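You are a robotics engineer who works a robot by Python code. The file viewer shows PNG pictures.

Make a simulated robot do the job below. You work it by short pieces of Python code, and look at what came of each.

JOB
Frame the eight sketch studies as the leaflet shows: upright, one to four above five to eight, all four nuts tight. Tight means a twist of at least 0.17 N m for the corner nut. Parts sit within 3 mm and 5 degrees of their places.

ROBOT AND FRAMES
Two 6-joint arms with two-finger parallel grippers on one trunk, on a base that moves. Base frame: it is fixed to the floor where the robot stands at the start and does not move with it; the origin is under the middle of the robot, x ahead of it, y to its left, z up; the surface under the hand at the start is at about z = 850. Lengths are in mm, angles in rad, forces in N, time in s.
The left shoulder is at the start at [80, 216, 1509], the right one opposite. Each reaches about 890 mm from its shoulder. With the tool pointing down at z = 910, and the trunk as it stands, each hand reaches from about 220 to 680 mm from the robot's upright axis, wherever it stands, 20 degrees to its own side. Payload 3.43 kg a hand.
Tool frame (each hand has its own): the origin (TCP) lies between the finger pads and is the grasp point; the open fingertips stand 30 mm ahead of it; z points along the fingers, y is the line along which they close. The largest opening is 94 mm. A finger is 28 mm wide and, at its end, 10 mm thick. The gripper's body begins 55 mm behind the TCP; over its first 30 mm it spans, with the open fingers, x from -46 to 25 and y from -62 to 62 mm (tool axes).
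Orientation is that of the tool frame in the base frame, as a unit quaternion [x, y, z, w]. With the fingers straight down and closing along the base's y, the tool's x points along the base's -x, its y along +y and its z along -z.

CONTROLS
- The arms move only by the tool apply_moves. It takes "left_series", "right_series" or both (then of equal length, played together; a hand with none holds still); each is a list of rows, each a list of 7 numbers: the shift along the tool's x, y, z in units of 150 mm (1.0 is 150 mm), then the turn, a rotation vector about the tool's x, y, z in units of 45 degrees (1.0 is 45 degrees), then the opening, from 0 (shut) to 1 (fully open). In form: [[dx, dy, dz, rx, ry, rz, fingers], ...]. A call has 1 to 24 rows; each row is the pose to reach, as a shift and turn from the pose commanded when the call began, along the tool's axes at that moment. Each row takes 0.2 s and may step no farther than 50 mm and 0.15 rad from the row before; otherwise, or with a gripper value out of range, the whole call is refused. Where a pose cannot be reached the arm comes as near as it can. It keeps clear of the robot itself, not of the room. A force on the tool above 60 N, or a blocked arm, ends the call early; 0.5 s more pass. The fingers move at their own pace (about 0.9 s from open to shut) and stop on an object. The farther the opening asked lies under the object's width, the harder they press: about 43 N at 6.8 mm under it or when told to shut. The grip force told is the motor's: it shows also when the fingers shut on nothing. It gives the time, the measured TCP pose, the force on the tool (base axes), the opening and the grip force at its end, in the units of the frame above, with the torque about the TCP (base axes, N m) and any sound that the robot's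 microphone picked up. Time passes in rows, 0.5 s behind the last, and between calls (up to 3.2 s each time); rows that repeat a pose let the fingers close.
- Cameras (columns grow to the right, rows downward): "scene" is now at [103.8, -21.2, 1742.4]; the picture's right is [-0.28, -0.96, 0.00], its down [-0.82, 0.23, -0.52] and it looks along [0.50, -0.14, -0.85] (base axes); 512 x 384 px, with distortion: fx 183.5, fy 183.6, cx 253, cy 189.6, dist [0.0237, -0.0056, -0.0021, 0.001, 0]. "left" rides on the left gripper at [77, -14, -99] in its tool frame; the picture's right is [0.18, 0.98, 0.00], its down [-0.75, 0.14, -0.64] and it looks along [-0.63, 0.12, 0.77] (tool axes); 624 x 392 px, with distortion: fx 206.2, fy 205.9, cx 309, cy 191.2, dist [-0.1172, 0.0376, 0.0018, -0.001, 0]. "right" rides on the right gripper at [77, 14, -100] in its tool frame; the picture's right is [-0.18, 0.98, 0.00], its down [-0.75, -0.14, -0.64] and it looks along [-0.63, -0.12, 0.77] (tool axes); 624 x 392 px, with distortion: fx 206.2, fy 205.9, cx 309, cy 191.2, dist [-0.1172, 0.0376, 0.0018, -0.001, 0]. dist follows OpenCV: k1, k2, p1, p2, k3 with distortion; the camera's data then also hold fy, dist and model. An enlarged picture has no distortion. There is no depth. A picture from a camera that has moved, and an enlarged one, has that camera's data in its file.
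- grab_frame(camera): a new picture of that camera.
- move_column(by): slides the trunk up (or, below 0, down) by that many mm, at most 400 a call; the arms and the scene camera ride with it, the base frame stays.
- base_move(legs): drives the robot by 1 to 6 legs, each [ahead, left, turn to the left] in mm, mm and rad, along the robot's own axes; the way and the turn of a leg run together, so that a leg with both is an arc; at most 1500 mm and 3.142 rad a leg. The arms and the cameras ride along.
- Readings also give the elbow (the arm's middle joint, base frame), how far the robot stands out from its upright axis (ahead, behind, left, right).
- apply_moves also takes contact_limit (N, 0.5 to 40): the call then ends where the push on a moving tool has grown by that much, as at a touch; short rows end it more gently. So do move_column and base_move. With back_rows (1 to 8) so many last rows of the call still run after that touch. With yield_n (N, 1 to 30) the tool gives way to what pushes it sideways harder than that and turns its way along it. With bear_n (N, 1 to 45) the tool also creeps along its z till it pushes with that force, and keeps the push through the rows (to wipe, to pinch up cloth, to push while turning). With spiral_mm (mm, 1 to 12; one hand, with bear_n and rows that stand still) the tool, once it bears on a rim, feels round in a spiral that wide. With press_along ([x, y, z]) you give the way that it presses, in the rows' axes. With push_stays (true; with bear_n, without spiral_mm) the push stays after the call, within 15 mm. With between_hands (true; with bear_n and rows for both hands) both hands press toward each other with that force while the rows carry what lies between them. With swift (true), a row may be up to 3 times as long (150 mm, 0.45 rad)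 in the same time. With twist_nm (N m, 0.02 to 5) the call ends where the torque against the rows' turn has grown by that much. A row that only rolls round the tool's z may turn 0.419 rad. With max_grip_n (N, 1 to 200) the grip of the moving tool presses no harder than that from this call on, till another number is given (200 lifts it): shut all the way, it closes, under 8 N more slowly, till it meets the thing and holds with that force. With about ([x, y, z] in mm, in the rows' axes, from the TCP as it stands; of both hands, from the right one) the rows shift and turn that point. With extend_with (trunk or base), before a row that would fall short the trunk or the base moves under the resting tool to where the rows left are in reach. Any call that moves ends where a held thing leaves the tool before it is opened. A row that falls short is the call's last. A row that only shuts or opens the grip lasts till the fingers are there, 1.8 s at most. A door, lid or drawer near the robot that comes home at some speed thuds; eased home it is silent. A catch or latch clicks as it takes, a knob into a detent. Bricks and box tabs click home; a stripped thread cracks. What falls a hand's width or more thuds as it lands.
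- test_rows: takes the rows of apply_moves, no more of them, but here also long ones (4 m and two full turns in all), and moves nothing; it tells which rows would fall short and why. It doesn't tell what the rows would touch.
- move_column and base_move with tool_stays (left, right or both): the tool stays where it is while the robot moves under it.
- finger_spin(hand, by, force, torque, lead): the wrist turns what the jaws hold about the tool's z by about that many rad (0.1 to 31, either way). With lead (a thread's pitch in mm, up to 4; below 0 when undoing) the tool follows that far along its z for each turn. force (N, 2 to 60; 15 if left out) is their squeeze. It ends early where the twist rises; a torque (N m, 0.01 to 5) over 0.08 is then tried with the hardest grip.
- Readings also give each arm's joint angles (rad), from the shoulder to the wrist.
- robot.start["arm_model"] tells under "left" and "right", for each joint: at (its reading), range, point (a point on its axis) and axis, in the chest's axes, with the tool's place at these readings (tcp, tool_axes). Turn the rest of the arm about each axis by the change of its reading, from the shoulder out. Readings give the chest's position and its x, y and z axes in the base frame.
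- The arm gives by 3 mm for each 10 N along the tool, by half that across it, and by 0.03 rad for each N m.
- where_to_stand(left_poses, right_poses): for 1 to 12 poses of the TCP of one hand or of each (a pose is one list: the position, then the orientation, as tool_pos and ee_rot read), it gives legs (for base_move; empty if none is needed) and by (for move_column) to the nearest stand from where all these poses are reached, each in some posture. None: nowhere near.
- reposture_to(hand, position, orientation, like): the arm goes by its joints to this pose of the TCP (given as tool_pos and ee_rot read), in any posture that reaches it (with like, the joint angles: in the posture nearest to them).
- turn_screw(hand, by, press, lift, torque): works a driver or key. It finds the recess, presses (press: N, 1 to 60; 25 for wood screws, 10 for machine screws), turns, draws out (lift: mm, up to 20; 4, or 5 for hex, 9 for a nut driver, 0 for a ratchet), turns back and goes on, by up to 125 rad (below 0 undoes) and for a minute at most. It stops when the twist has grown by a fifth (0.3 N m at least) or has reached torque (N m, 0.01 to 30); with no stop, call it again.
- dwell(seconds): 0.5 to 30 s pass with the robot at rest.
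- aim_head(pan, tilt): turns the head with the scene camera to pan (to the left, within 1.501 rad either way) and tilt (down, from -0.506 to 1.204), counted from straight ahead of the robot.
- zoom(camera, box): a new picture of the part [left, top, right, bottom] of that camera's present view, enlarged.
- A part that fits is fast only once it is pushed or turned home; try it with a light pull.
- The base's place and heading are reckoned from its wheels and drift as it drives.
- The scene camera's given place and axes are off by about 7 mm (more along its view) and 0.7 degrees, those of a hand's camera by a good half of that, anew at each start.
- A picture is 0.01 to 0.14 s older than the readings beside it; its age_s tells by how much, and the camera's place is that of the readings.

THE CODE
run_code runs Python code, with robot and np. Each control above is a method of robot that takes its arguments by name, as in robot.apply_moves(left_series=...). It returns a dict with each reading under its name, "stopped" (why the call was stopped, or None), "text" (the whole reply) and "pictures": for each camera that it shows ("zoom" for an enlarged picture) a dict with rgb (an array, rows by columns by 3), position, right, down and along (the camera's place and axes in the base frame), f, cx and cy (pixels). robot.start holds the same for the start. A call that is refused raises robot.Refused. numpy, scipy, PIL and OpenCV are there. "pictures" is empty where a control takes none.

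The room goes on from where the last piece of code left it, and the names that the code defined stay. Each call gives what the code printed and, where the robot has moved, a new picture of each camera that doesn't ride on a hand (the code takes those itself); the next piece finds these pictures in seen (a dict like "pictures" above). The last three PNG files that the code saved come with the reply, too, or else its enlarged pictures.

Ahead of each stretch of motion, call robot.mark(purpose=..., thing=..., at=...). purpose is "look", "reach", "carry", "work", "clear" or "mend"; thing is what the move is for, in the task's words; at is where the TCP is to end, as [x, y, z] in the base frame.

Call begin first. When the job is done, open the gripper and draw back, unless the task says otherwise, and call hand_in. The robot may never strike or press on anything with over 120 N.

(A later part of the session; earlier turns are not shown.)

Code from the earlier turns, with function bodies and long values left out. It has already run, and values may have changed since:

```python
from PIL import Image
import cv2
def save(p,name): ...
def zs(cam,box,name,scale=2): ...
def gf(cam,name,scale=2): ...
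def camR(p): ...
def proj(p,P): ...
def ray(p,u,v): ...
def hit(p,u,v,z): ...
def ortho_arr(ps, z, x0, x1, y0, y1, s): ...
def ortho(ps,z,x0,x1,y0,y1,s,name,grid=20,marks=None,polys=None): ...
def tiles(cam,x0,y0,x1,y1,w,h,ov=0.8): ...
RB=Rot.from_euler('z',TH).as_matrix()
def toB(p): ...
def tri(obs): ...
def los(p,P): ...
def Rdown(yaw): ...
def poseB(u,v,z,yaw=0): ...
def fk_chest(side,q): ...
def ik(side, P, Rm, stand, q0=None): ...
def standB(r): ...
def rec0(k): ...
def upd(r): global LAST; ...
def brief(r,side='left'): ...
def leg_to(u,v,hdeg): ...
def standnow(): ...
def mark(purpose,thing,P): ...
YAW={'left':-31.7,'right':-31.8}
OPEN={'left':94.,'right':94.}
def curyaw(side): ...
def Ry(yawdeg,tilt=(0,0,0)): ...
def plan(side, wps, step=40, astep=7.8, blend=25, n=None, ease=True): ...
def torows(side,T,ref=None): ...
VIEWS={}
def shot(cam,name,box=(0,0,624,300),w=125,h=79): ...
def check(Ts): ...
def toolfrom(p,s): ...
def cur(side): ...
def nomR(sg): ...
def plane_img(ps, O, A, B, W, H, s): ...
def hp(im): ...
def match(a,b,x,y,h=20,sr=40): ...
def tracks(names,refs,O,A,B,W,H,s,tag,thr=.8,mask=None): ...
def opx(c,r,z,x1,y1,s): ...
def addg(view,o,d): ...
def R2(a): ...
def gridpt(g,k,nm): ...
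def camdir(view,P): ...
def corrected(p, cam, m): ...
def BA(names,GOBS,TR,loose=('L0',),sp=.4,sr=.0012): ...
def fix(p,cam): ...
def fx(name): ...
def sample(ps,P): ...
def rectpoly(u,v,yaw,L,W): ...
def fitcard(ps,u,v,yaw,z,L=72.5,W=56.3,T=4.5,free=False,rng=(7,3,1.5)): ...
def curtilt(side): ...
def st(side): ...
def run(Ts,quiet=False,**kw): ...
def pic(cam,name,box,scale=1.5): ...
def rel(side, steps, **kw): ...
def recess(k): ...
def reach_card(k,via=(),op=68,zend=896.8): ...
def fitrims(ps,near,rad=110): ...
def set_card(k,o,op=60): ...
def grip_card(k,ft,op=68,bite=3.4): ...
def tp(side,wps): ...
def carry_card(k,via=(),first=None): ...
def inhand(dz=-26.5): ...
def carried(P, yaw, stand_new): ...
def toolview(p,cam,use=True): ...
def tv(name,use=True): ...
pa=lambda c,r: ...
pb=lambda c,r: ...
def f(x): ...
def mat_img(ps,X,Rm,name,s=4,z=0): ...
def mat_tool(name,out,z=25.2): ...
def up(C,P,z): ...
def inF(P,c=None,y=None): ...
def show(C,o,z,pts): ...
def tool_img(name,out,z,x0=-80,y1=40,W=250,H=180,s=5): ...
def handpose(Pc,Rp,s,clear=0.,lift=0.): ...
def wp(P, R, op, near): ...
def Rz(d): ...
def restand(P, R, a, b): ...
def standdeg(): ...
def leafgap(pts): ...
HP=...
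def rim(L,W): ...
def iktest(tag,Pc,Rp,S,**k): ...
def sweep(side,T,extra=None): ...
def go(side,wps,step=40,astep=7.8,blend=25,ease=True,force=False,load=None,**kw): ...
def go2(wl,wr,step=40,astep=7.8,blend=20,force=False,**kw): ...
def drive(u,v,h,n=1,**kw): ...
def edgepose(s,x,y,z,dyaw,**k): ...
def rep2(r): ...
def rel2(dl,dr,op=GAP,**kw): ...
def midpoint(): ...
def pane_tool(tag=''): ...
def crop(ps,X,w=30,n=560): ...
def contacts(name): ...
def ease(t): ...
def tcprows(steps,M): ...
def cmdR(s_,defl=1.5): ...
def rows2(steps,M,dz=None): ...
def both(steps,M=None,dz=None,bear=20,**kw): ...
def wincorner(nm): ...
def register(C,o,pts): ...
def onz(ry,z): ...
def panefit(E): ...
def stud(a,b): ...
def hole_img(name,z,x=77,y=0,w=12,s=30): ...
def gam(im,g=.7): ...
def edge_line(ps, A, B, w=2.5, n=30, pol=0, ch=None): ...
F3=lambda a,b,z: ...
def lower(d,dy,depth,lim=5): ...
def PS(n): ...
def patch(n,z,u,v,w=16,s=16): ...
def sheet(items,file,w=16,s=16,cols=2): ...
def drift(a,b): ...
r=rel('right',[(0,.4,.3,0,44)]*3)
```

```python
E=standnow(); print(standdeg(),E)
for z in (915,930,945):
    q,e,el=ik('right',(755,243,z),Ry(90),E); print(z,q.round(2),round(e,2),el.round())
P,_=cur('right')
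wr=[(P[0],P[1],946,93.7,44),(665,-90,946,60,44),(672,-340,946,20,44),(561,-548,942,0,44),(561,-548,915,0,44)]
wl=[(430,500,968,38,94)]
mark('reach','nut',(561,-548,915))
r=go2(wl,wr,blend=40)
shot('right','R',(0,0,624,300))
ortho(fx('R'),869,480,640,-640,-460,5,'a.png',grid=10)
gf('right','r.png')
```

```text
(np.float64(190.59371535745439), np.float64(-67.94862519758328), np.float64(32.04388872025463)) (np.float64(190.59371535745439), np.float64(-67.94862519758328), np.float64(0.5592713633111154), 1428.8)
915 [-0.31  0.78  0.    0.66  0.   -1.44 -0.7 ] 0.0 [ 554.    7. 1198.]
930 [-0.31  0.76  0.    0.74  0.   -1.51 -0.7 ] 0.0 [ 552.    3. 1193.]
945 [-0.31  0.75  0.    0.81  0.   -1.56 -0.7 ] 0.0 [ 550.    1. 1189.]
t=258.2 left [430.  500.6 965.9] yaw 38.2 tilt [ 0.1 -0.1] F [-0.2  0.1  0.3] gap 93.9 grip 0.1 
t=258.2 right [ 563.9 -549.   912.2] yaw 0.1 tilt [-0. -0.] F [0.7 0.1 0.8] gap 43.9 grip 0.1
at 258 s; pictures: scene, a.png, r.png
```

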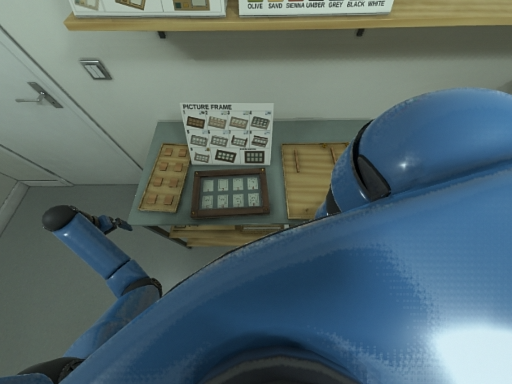

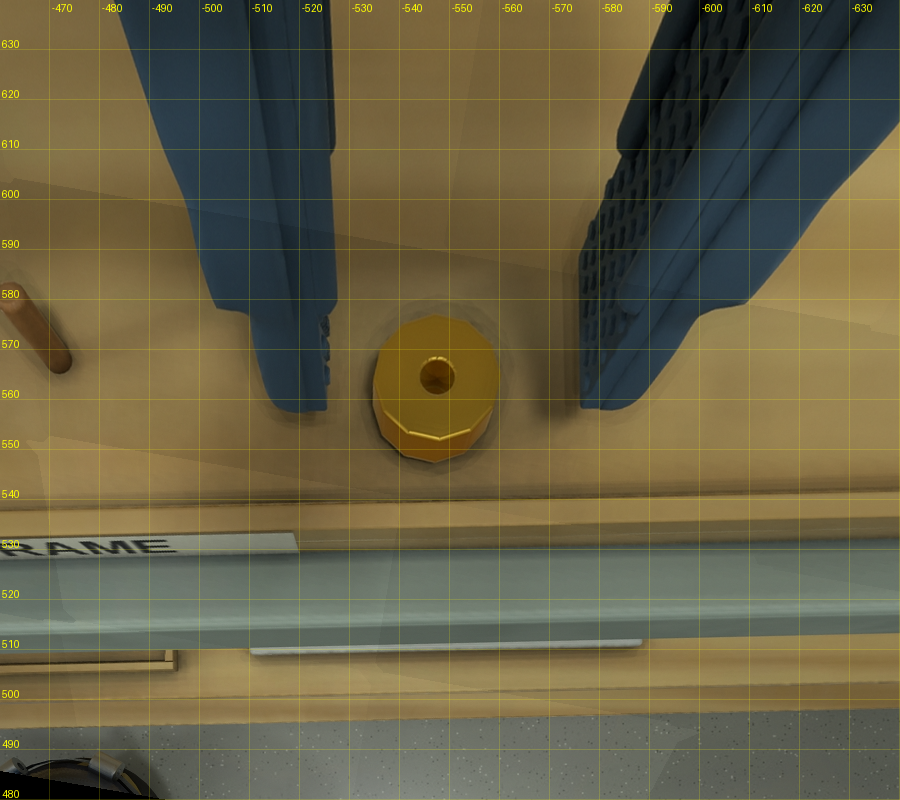

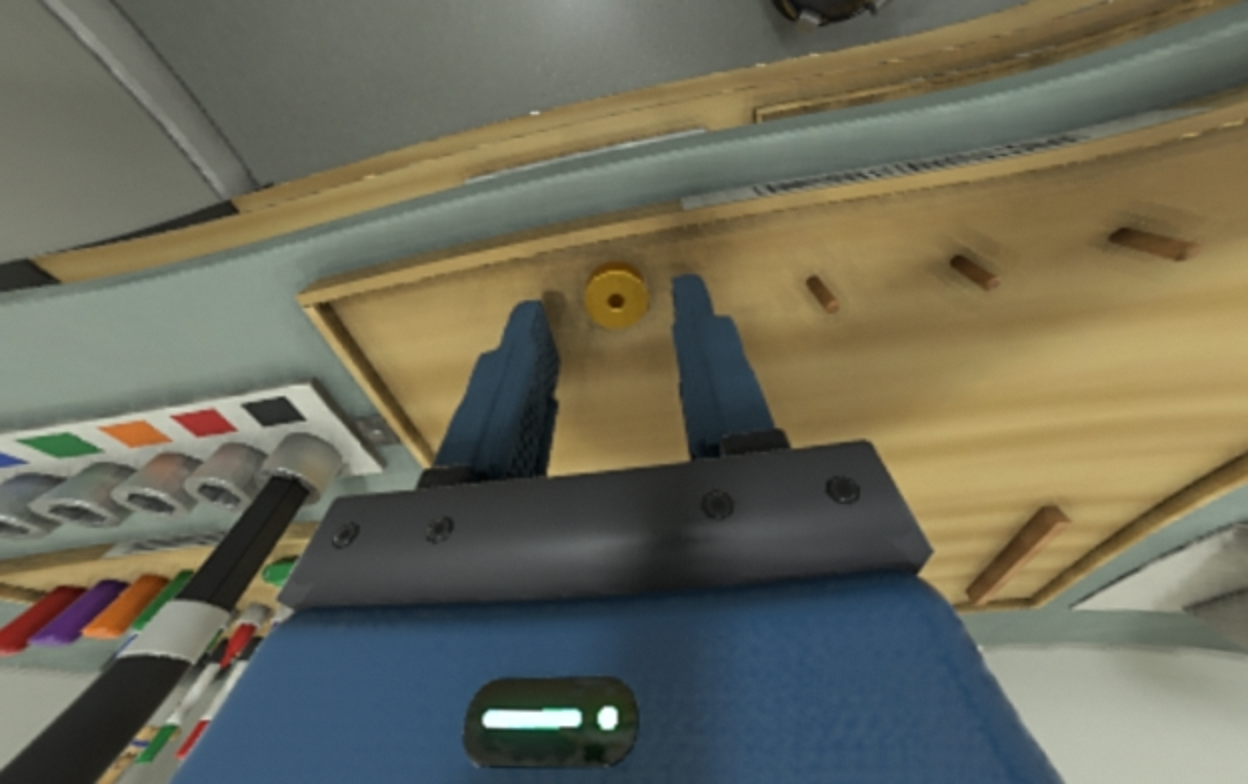

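```python
shot('right','Rf',(0,0,624,392))
ortho(fx('Rf'),880,480,1100,-1100,-480,1.6,'a.png',grid=40)
zs('right',(0,190,220,392),'b.png')
im=hole_img('R',43.2,x=0,y=0,w=20,s=20); Image.fromarray(im).save('c.png')
print(list(VIEWS))
```

```text
['L1', 'L2', 'L3', 'S2', 'L4', 'L5', 'L0', 'R0', 'S0', 'g1', 'h1', 'g', 'h', 'g8', 'h8', 'L8', 'R1', 'R2', 'L9', 'R3', 'R4', 'R5', 'L10', 'R6', 'L11', 'R7', 'L12', 'S3', 'R8', 'R9', 'R10', 'L13', 'R11', 'L14', 'S4', 'S5', 'R12', 'L15', 'R13', 'L16', 'Rp', 'Lp', 'S6', 'R14', 'L17', 'S7', 'R15', 'R16', 'L18', 'R17', 'L19', 'R18', 'R19', 'R20', 'R', 'S', 'S1', 'Rf']
at 258 s; pictures: a.png, b.png, c.png
```

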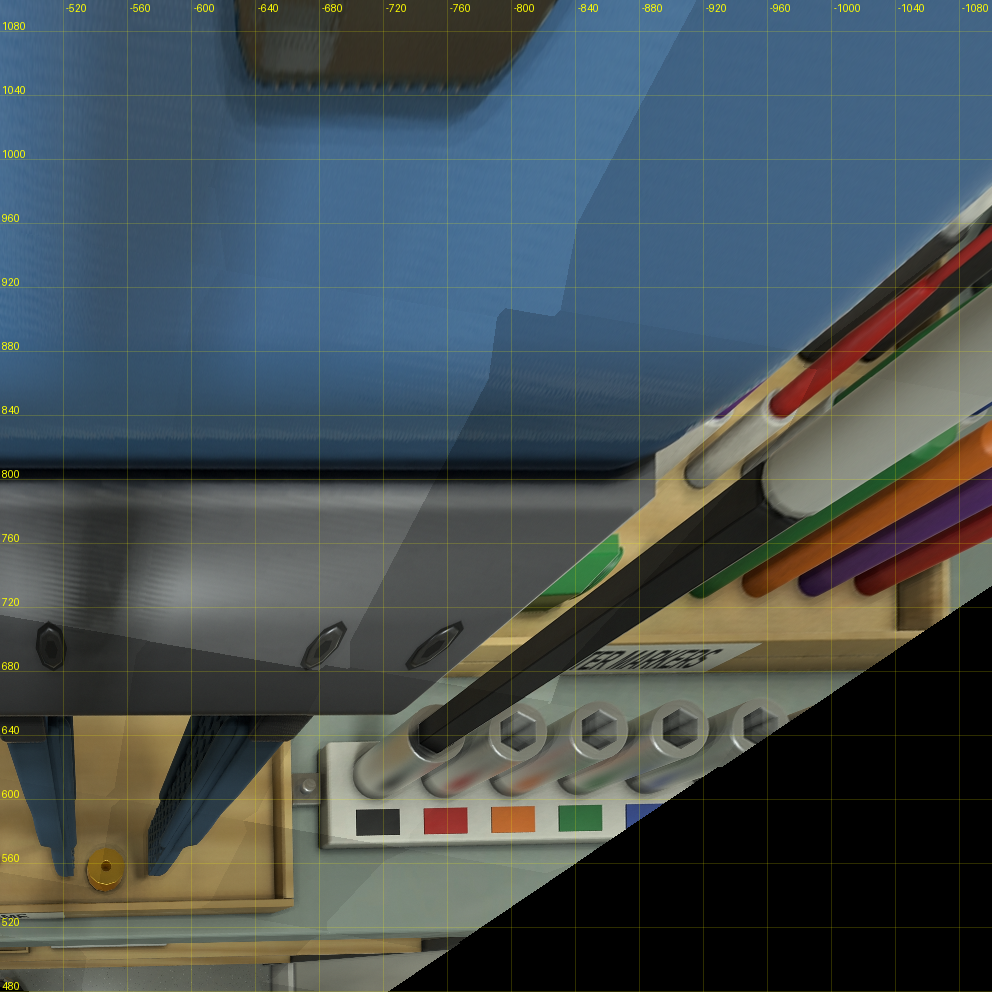

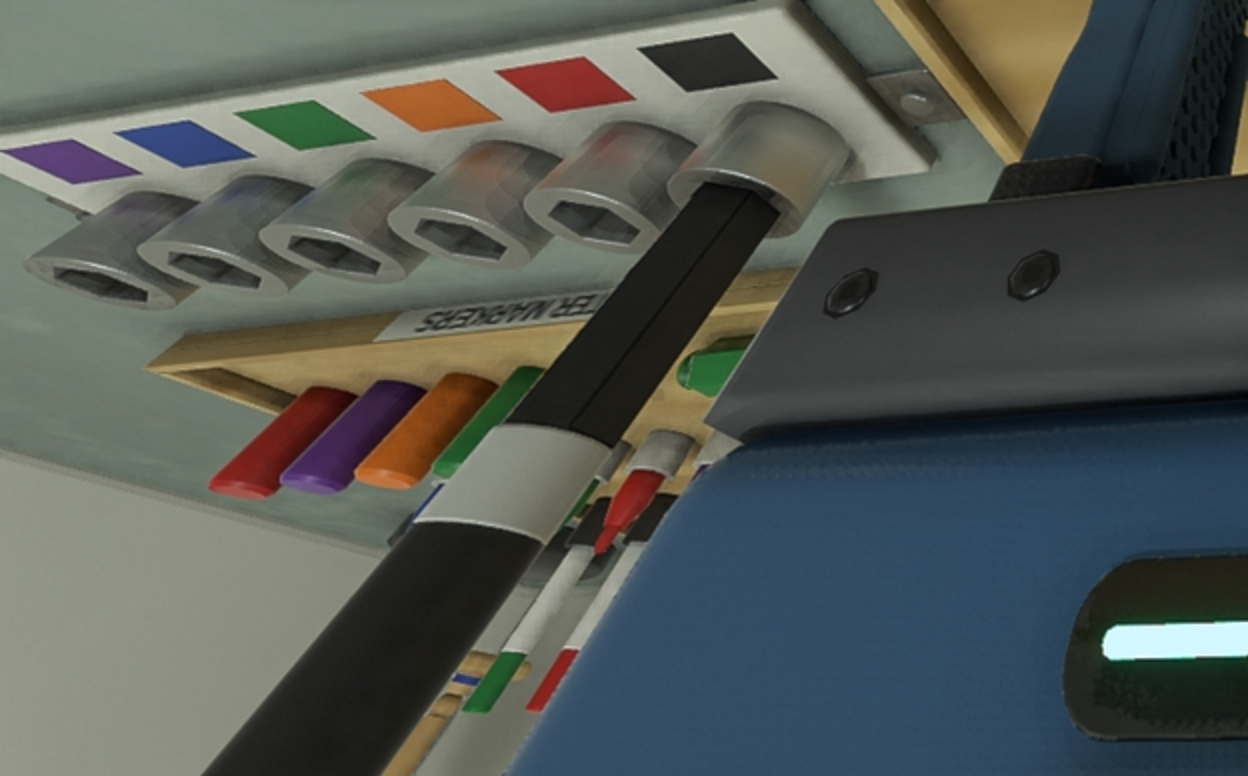

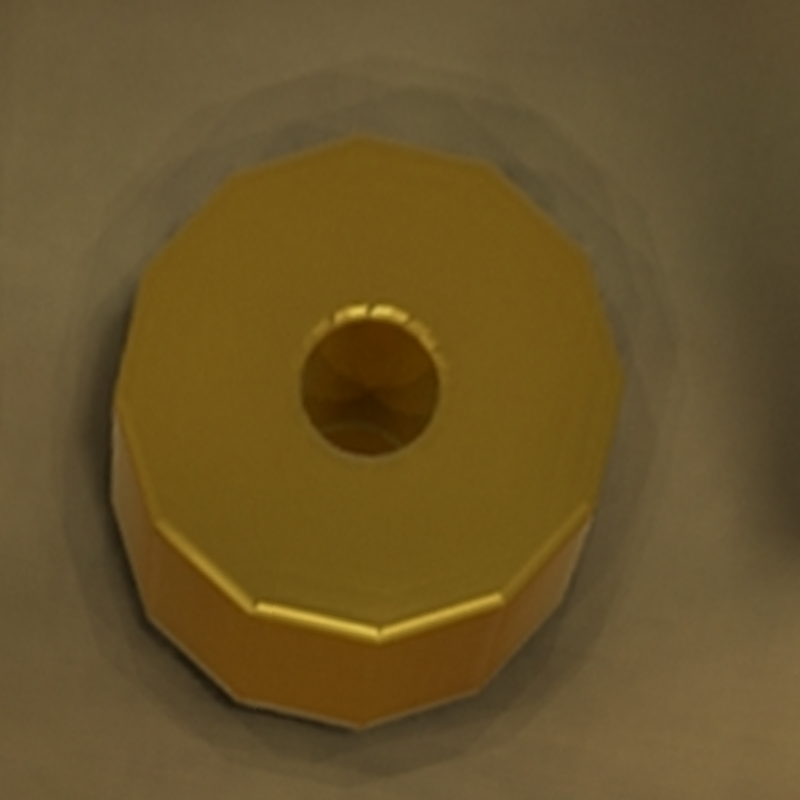

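```python
mark('reach','nut',(565.2,-547.6,889.5))
r=rel('right',[(.6,.7,-4,-5.6,35),(1.25,1.35,-10,-11.3,35),(1.25,1.35,-17,-11.3,35),(1.25,1.35,-21,-11.3,35),(1.25,1.35,-22.7,-11.3,35)],contact_limit=5)
shot('right','R',(200,60,420,240),60,38)
Image.fromarray(hole_img('R',21.5,x=0,y=0,w=25,s=18)).save('c.png')
```

```text
t=259.6 right [ 564.1 -547.7  890.1] yaw -11.2 F [-0.2 -0.7  0.4] T [-0.02 -0.01 -0.02] gap 34.9 grip 0.0
at 260 s; pictures: scene, c.png
```

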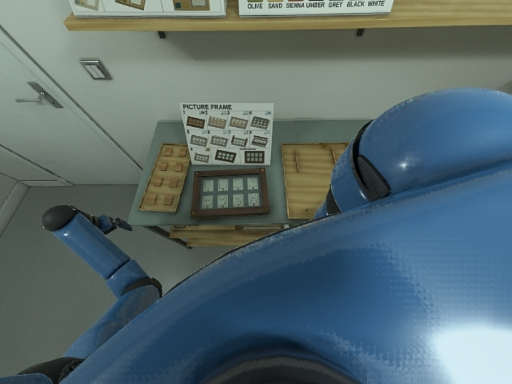

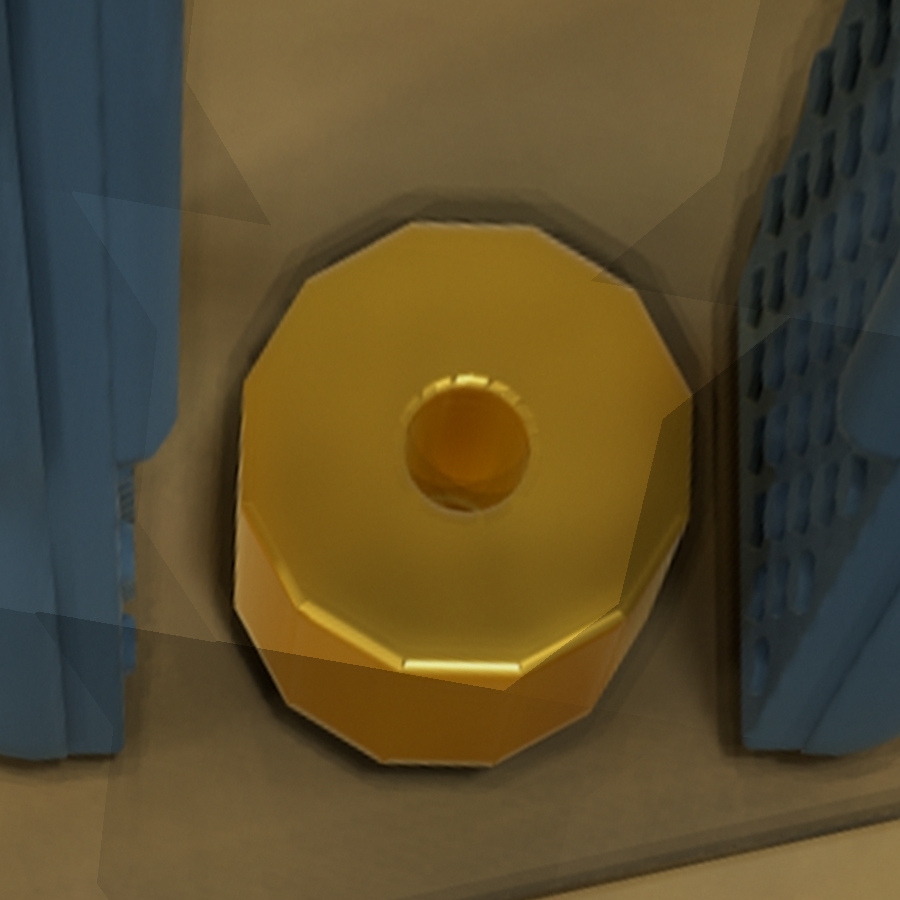

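```python
r=rel('right',[(0,-.9,0,-.5,28)]+[(0,-.9,0,-.5,0)]*3)
shot('right','R',(200,60,420,240),60,38)
Image.fromarray(hole_img('R',21.5,x=0,y=0,w=25,s=18)).save('c.png')
shot('scene','S0',(180,135,345,230),60,45)
ortho(PS('S0'),888.5,500,940,-340,300,1.9,'b.png')
# thread ridges on the stud
a=patch('L1',888.5,770,-90,w=16,s=28); Image.fromarray(a).save('a.png')
```

```text
t=260.6 right [ 564.3 -549.1  888.2] yaw -11.7 F [ 1.1  0.1 -0.1] T [-0.    0.01 -0.01] gap 23.3 grip 43.2
at 261 s; pictures: scene, c.png, b.png, a.png
```

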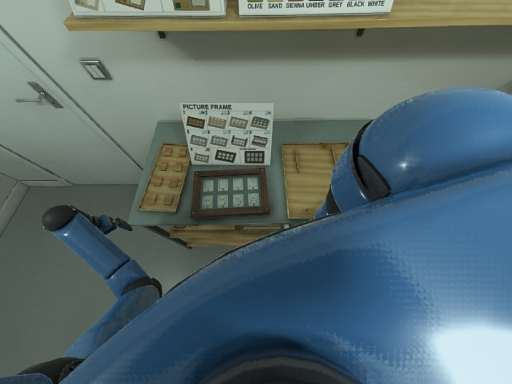

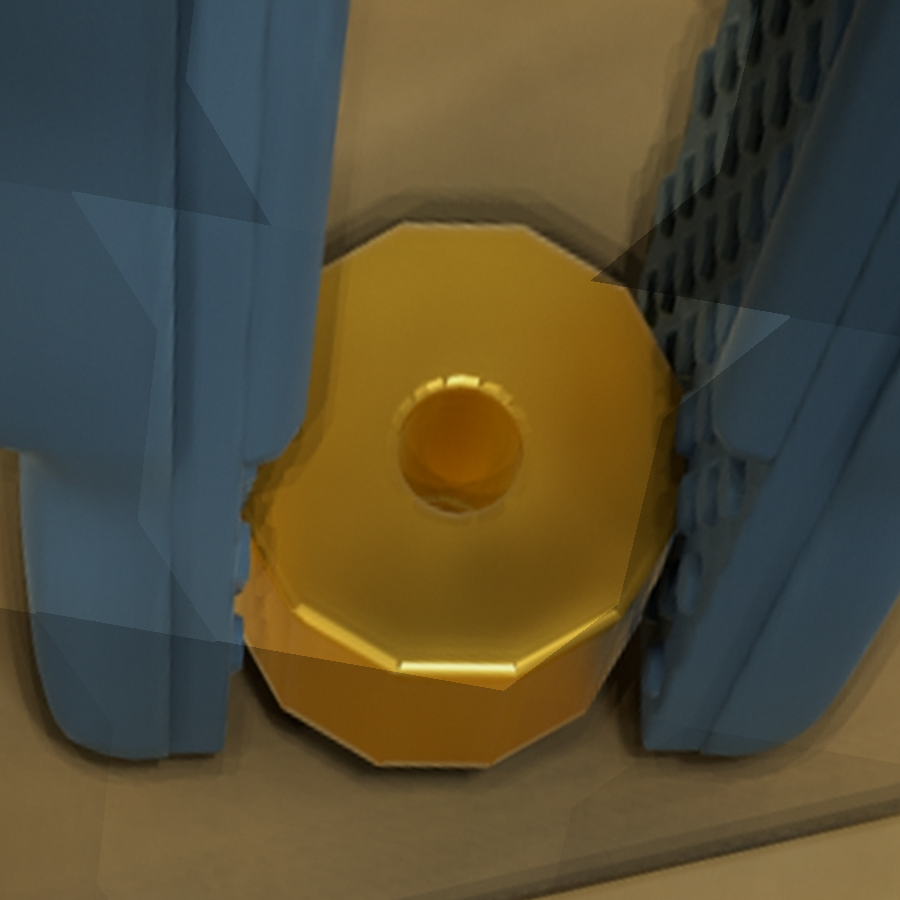

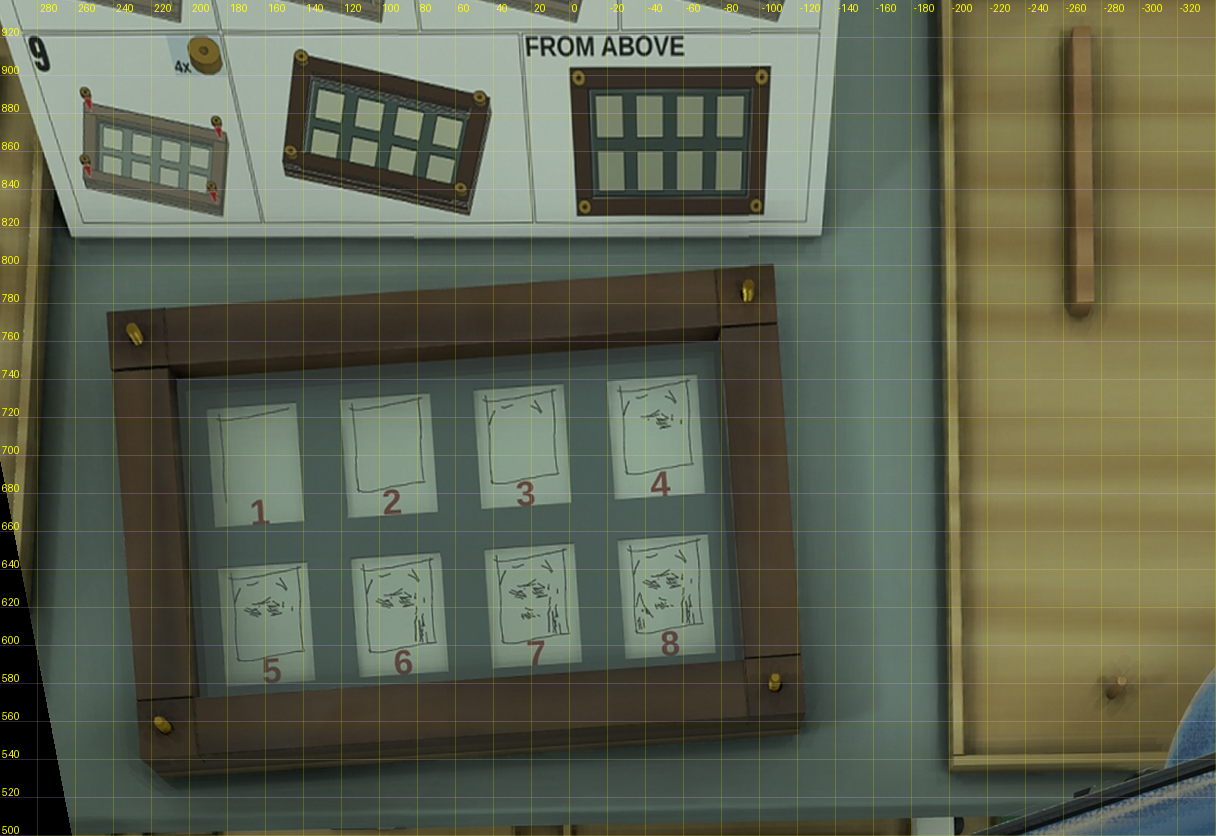

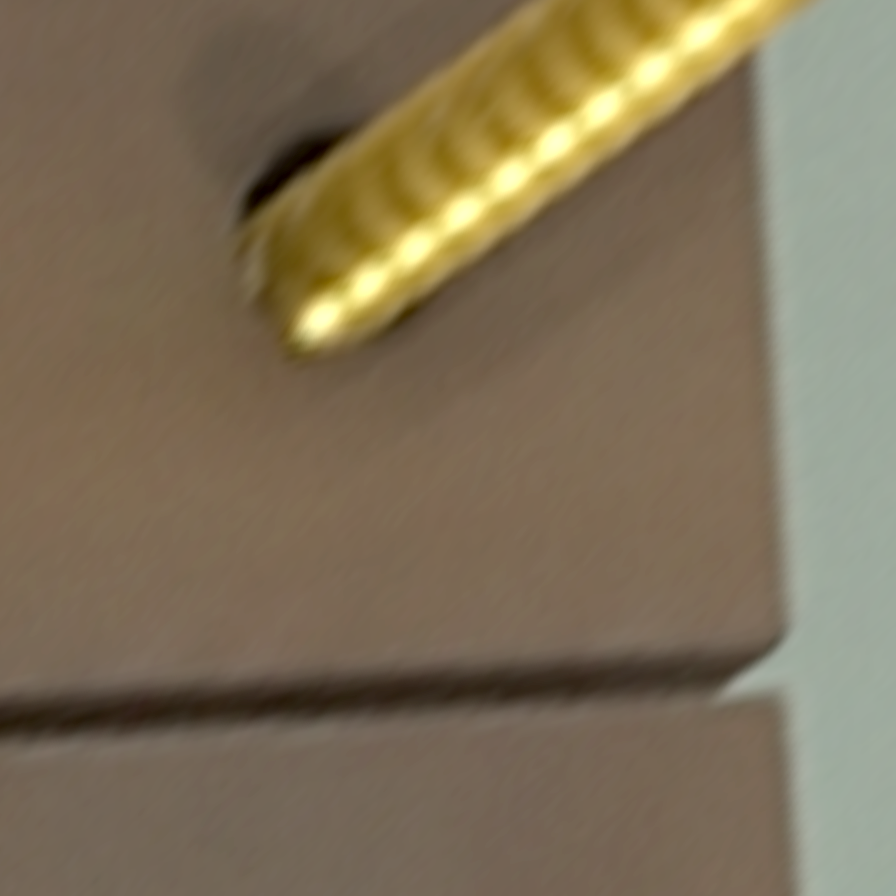

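```python
P,_=cur('right')
W=[(P[0],P[1],925,-11.7,0),(672,-340,950,35,0),(715,-60,958,95,0),(753.2,243.9,958,160,0)]
T=plan('right',W,44,8.3,40); print(len(T),check({'right':T}),sweep('right',T))
print([ (round(min(leafgap(np.array([753,244,z])+HP@Ry(y).T) for z in (918,930)))) for y in range(0,360,30)])
```

```text
23 every row is in reach 81.08469873941854
[70, 53, 44, 45, 44, 53, 70, 53, 44, 45, 44, 53]
at 261 s; pictures: scene
```

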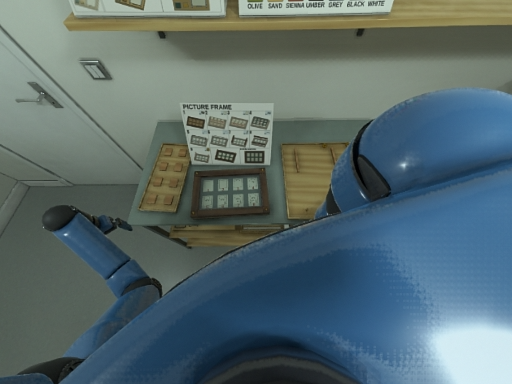

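```python
mark('carry','nut',(753.2,243.9,958))
r=go('right',W,step=44,astep=8.3,blend=40)
shot('right','R',(170,30,450,250),70,44)
zt=cur('right')[0][2]
Image.fromarray(hole_img('R',zt-899,x=0,y=0,w=30,s=16)).save('a.png')
Image.fromarray(hole_img('R',zt-888.5,x=0,y=0,w=30,s=16)).save('b.png')
print(r['right_joint angles'])
```

```text
t=265.7 right [752.7 242.8 961.2] yaw 160.3 tilt [0.4 0. ] F [ 0.2 -0.1 -0.7] gap 23.3 grip 42.7 
[-0.309, 0.738, 0.0, 0.887, 0.003, -1.62, -1.927]
at 266 s; pictures: scene, a.png, b.png
```

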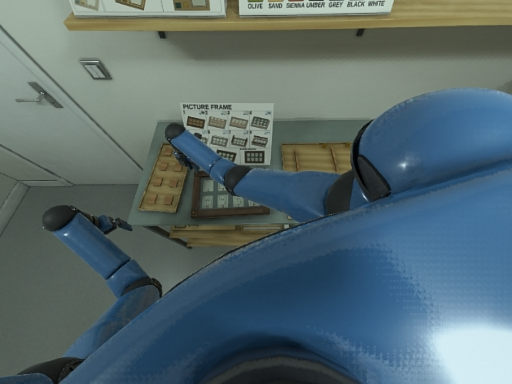

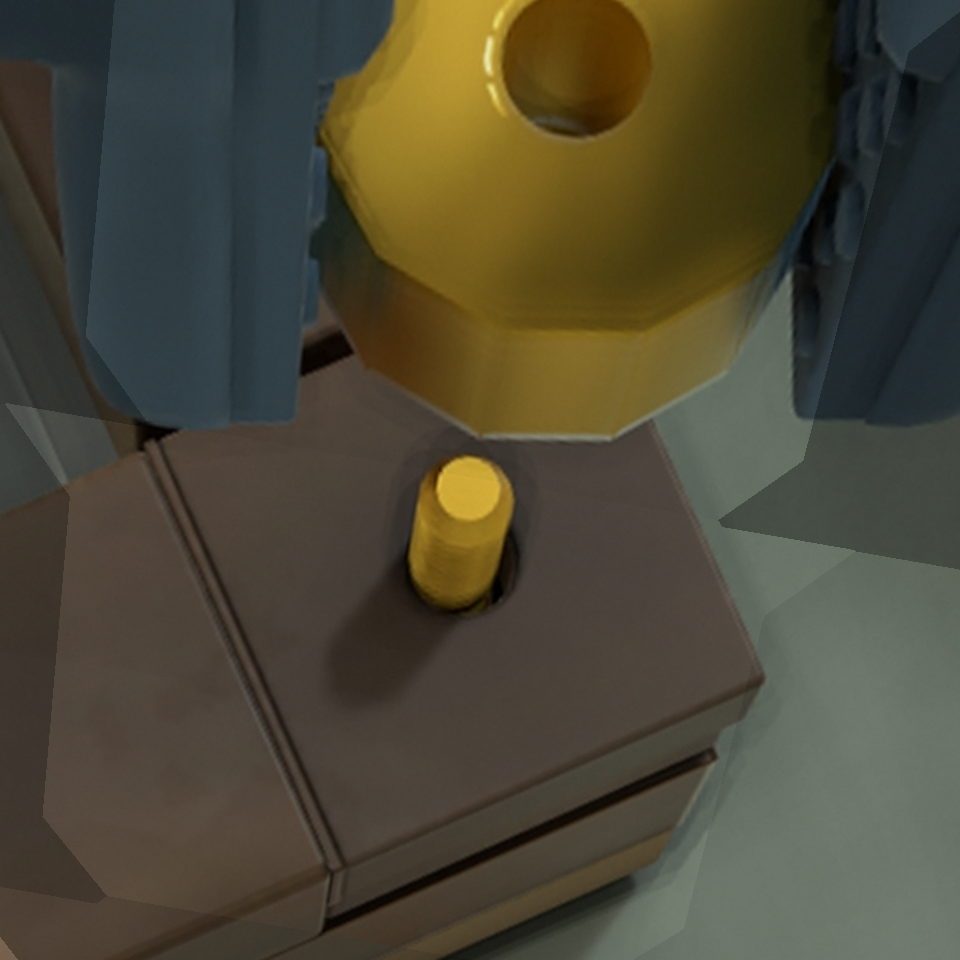

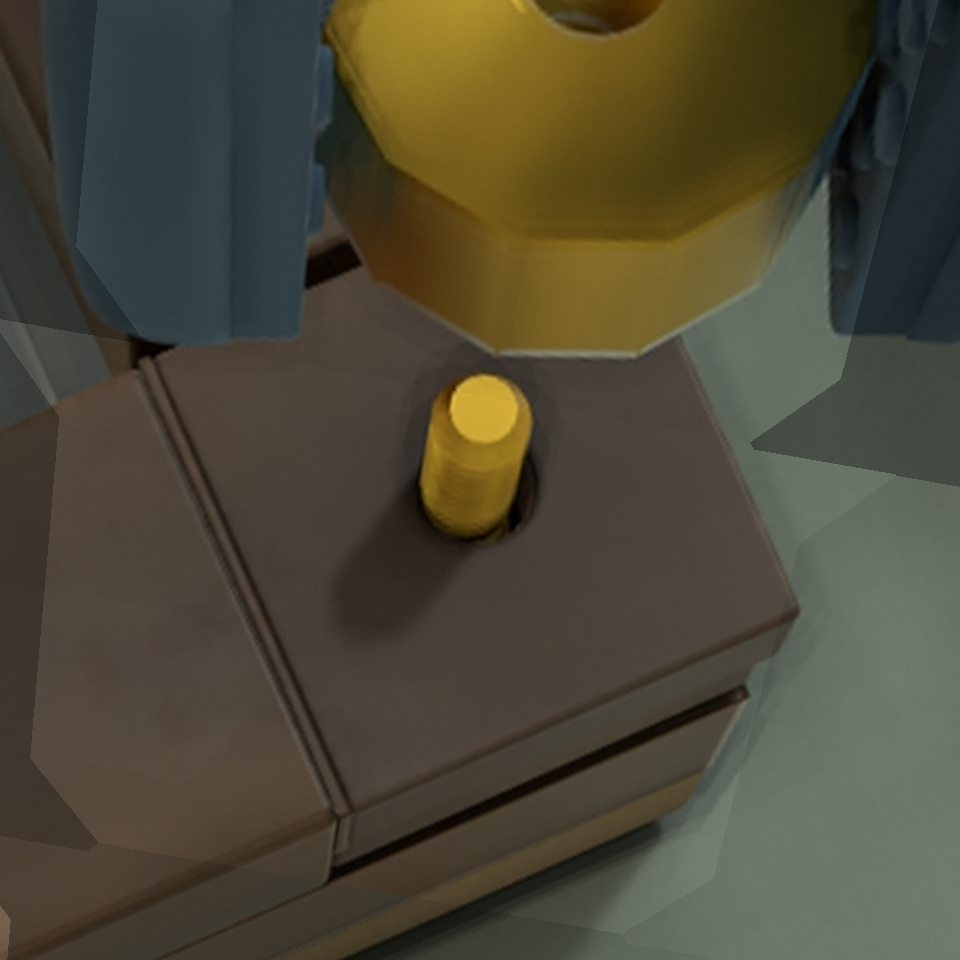

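```python
def trows(steps,side='right',**kw):
    # (dx,dy,dz,roll_deg,open_mm) in tool axes, cumulative
    rows=[[x/150,y/150,z/150,0.,0.,a/45,float(np.clip(o/94,0,1))] for x,y,z,a,o in steps]
    rows=[[float(v) for v in q] for q in rows]
    r=upd(robot.apply_moves(**{side+'_series':rows},**kw)); OPEN[side]=steps[-1][4]; rep(r,side); return r
def rep(r,side='right'):
    j=r[side+'_joint angles']; YAW[side]=standdeg()[2]-np.degrees(j[0])-np.degrees(j[6]); YAW[side]=curyaw(side)
    extra=[l for l in r['text'].split('\n') if not any(l.startswith(x) for x in ('time','left_','right_','trunk','robot x','stands','chest','head','left joints allow','right joints allow'))]
    print('t=%.1f'%r['time'],side,cur(side)[0].round(1),'yaw %.1f j7 %.0f'%(YAW[side],np.degrees(j[6])),'F',(RB.T@np.array(r[side+'_wrist_force'])).round(1),'T',(RB.T@np.array(r[side+'_ft_torque'])).round(2),'gap',r[side+'_finger_gap'],'grip',r[side+'_grip_force'],extra or '')
mark('carry','nut',(753.2,243.9,929))
r=trows([(.3,1.0,z,0,0) for z in (4,12,20,26,29,31,32.5,34,35.5,37)],contact_limit=3)
shot('right','R',(170,30,450,250),70,44)
Image.fromarray(hole_img('R',21,x=8,y=0,w=30,s=16)).save('a.png')
```

```text
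t=268.2 right [754.1 242.6 930.4] yaw 160.2 j7 -110 F [-1.6 -0.6  1.8] T [-0.01  0.02 -0.01] gap 23.3 grip 43.1 ["stopped in row 9 (right hand): the force on the tool changed by as much as was asked; the commanded pose now lies on the row's line, as far along as the tool got"]
at 268 s; pictures: scene, a.png
```

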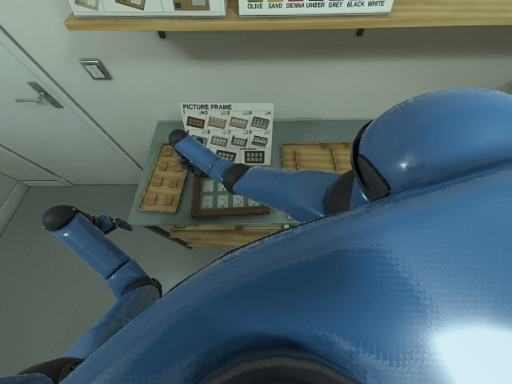

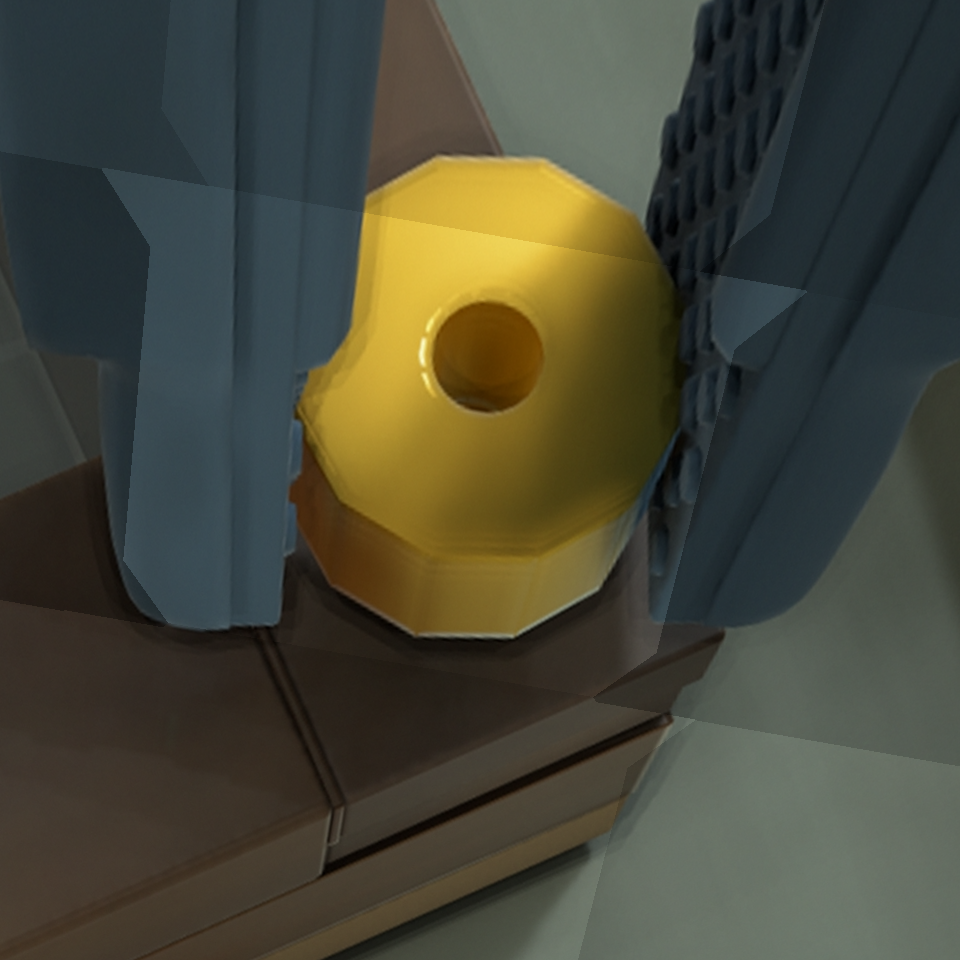

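```python
mark('work','nut',(753.6,242.4,928))
steps=[(-.5,.4,0,0,0)]*3+[(-.5,.4,0,a,0) for a in (10,30,52,74,96,118,140,162,184,206,228,250,265,270)]
r=trows(steps,bear_n=4,twist_nm=0.1)
shot('right','R',(170,30,450,250),70,44)
Image.fromarray(hole_img('R',21,x=8,y=0,w=30,s=16)).save('a.png')
print(r['text'])
```

```text
t=272.4 right [753.5 243.  930.1] yaw -110.1 j7 160 F [0.1 1.  3.8] T [-0.05 -0.02  0.01] gap 23.3 grip 43.1 
time: 272.4
left_tool_pos: [549.0, 364.1, 968.5]
left_ee_rot: [-0.195, 0.981, 0.001, 0.0]
left_wrist_force: [0.1, 0.1, -0.5]
left_ft_torque: [-0.01, 0.01, -0.01]
left_finger_gap: 93.9
left_grip_force: 0.1
left_joint angles: [0.311, 0.288, 0.0, 1.656, -0.002, -1.941, -0.206]
left_elbow: [292.9, 189.5, 1091.5]
right_tool_pos: [790.7, 30.9, 931.9]
right_ee_rot: [0.89, 0.456, 0.002, 0.0]
right_wrist_force: [0.4, 0.9, 3.8]
right_ft_torque: [-0.05, -0.01, 0.01]
right_finger_gap: 23.3
right_grip_force: 43.1
right_joint angles: [-0.309, 0.752, 0.0, 0.764, 0.0, -1.51, 2.791]
right_elbow: [528.9, -147.4, 1188.8]
right joints allow a turn about the tool's z of: [0.175, -5.76]
trunk travel left (down, up): [-761.0, 79.0]
robot x, y, heading: [165.3, -116.8, 0.287]
stands out: [738.0, 411.0, 416.0, 355.0]
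chest position: [164.1, -118.6, 1428.9]
chest axes: [[0.9588, 0.2842, 0.0001], [-0.2842, 0.9588, -0.0001], [-0.0001, 0.0, 1.0]]
head pan, tilt: [-0.55, 1.1]
at 272 s; pictures: scene, a.png
```

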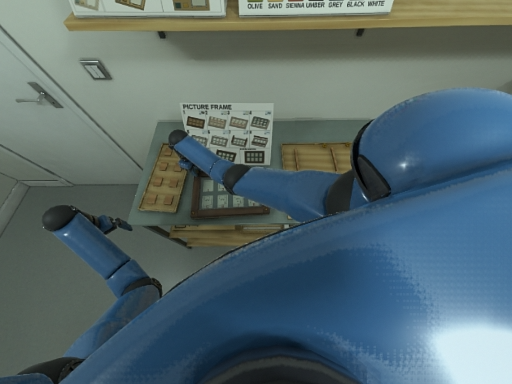

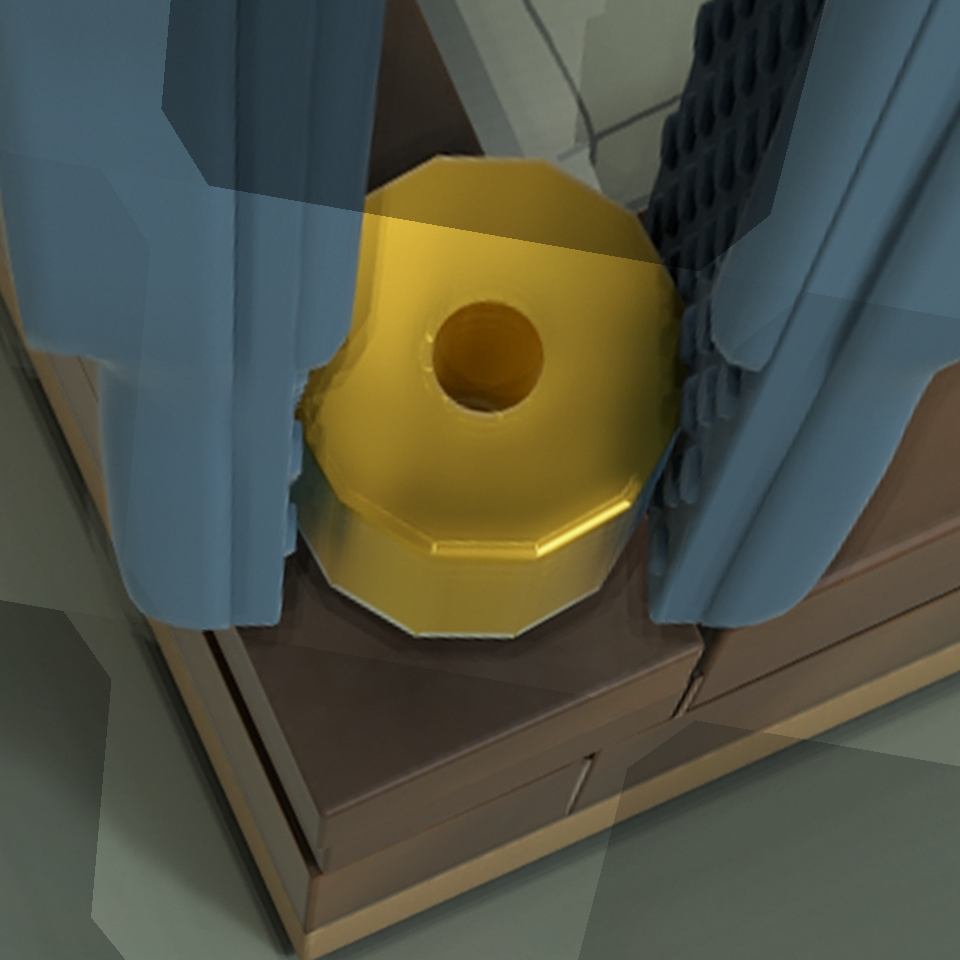

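```python
shot('scene','S1',(180,135,345,230),60,45)
def shiftAB(a,b,u0,u1,v0,v1,z=870):
    A=cv2.cvtColor(ortho_arr(PS(a),z,u0,u1,v0,v1,5),cv2.COLOR_RGB2GRAY).astype(np.float32); B=cv2.cvtColor(ortho_arr(PS(b),z,u0,u1,v0,v1,5),cv2.COLOR_RGB2GRAY).astype(np.float32)
    (dx,dy),q=cv2.phaseCorrelate(A,B,cv2.createHanningWindow(A.shape[::-1],cv2.CV_32F)); return round(-dy/5,2),round(-dx/5,2),round(q,2)
print('frame near-left',shiftAB('S0','S1',530,640,130,240),'frame mid',shiftAB('S0','S1',560,640,20,130),'tray',shiftAB('S0','S1',520,640,240,330),'parts tray',shiftAB('S0','S1',860,960,-300,-180))
zs('scene',(178,152,218,182),'a.png')
Image.fromarray(hole_img('R',42,x=5,y=0,w=32,s=16)).save('b.png')
Image.fromarray(gam(hole_img('R',32,x=-3,y=-1,w=8,s=50),0.7) if False else hole_img('R',32,x=-3,y=-1,w=8,s=50)).save('c.png')
```

```text
frame near-left (-0.12, 0.0, 0.76) frame mid (-0.11, -0.01, 0.79) tray (8.03, 1.65, -0.02) parts tray (-0.02, -0.12, 0.34)
at 272 s; pictures: a.png, b.png, c.png
```

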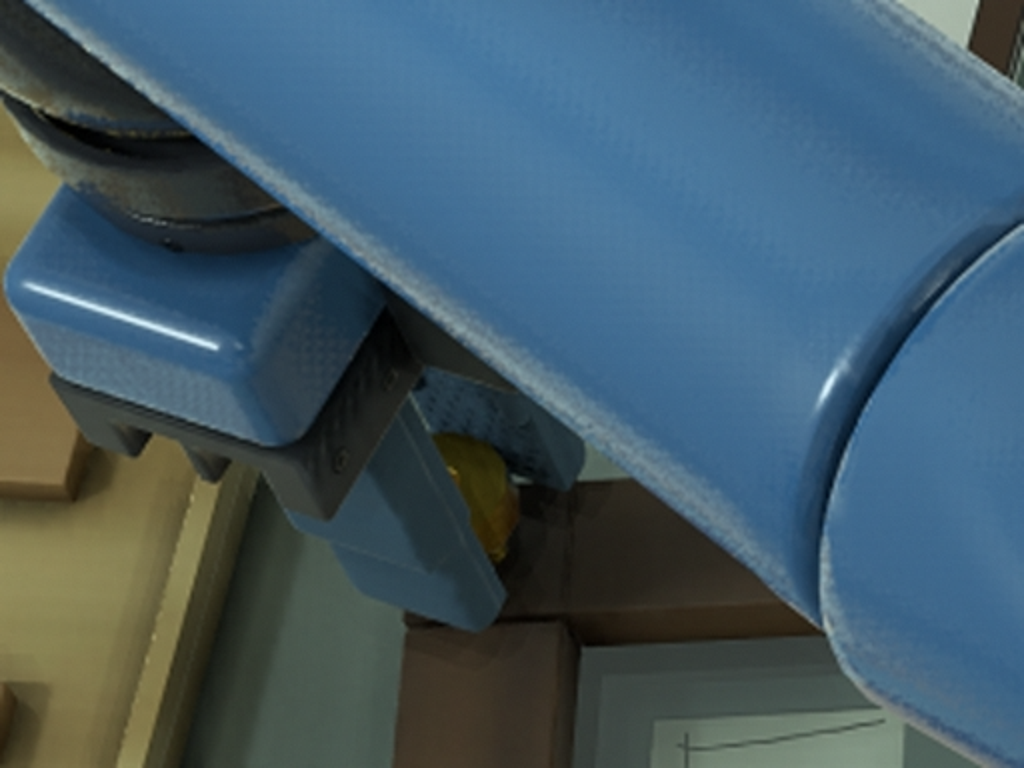

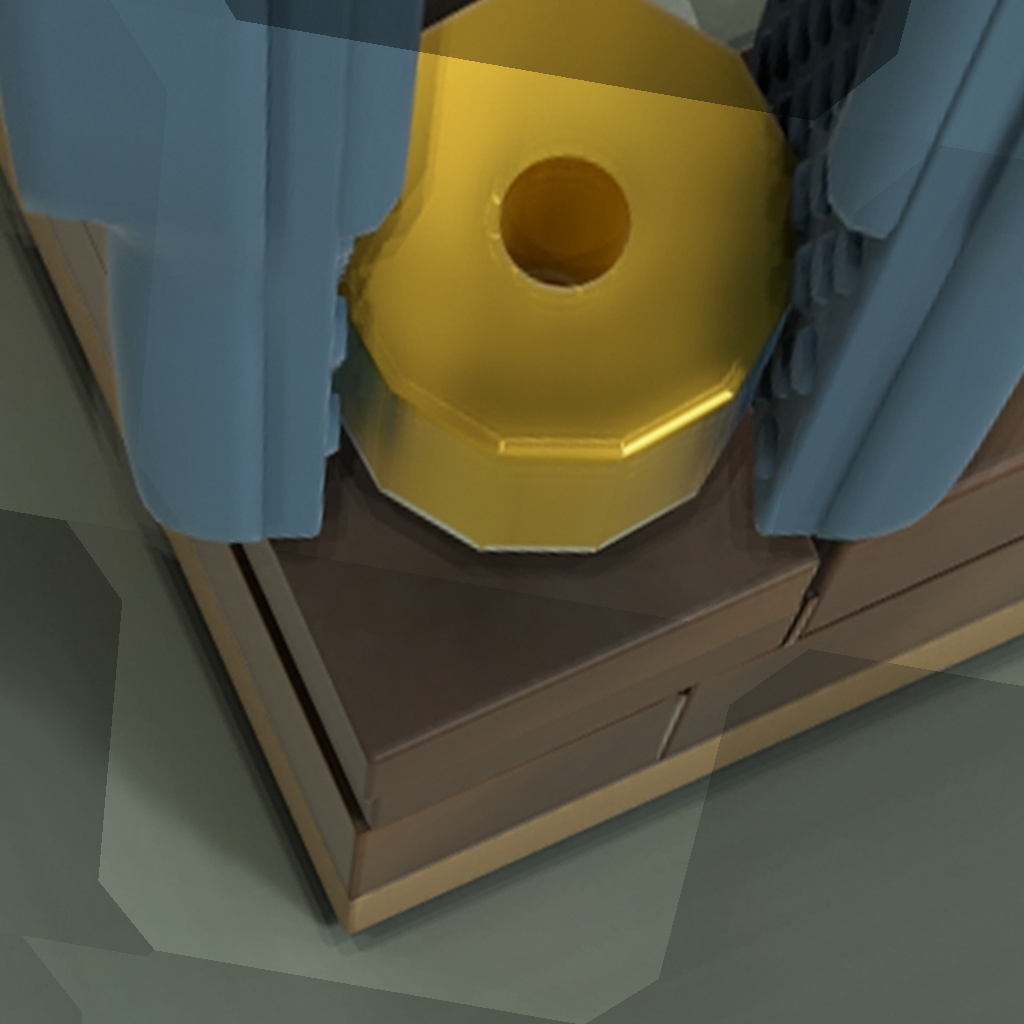

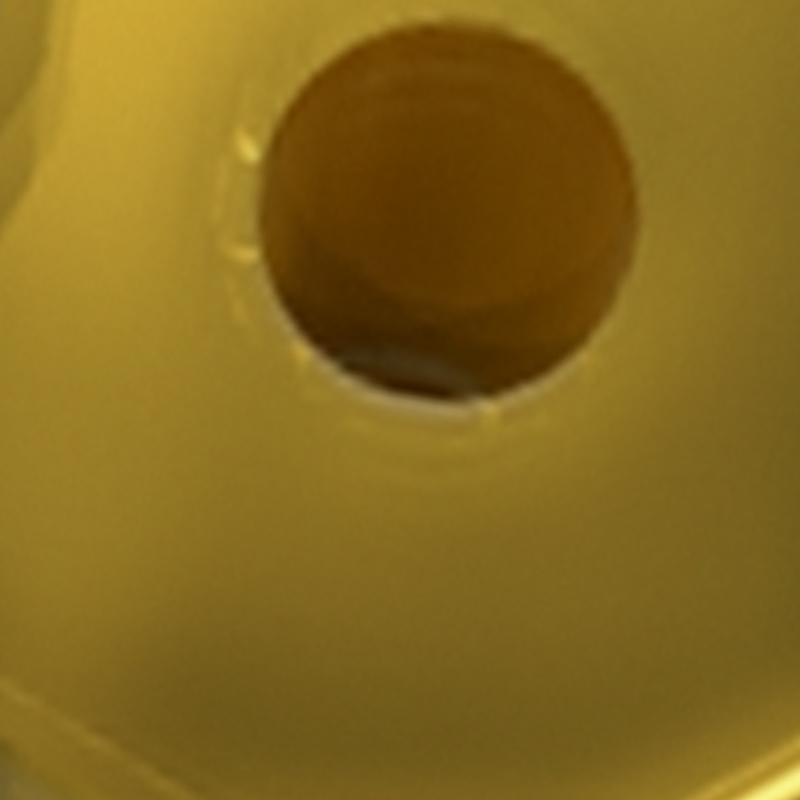

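```python
mark('mend','nut',(754,243,932))
steps=[(-.2,.75,-3,0,0)]+[(-.2,.75,-3,-a,0) for a in (10,32,55,78,101,124,147,170,193,216,239,262,285,307,320)]
r=trows(steps)
shot('right','R',(170,30,450,250),70,44)
Image.fromarray(hole_img('R',44.5,x=5,y=0,w=32,s=16)).save('b.png')
```

```text
t=276.0 right [752.7 242.5 932.2] yaw 210.3 j7 -160 F [ 0.1  0.1 -0.3] T [0.02 0.02 0.03] gap 23.3 grip 43.1
at 276 s; pictures: scene, b.png
```

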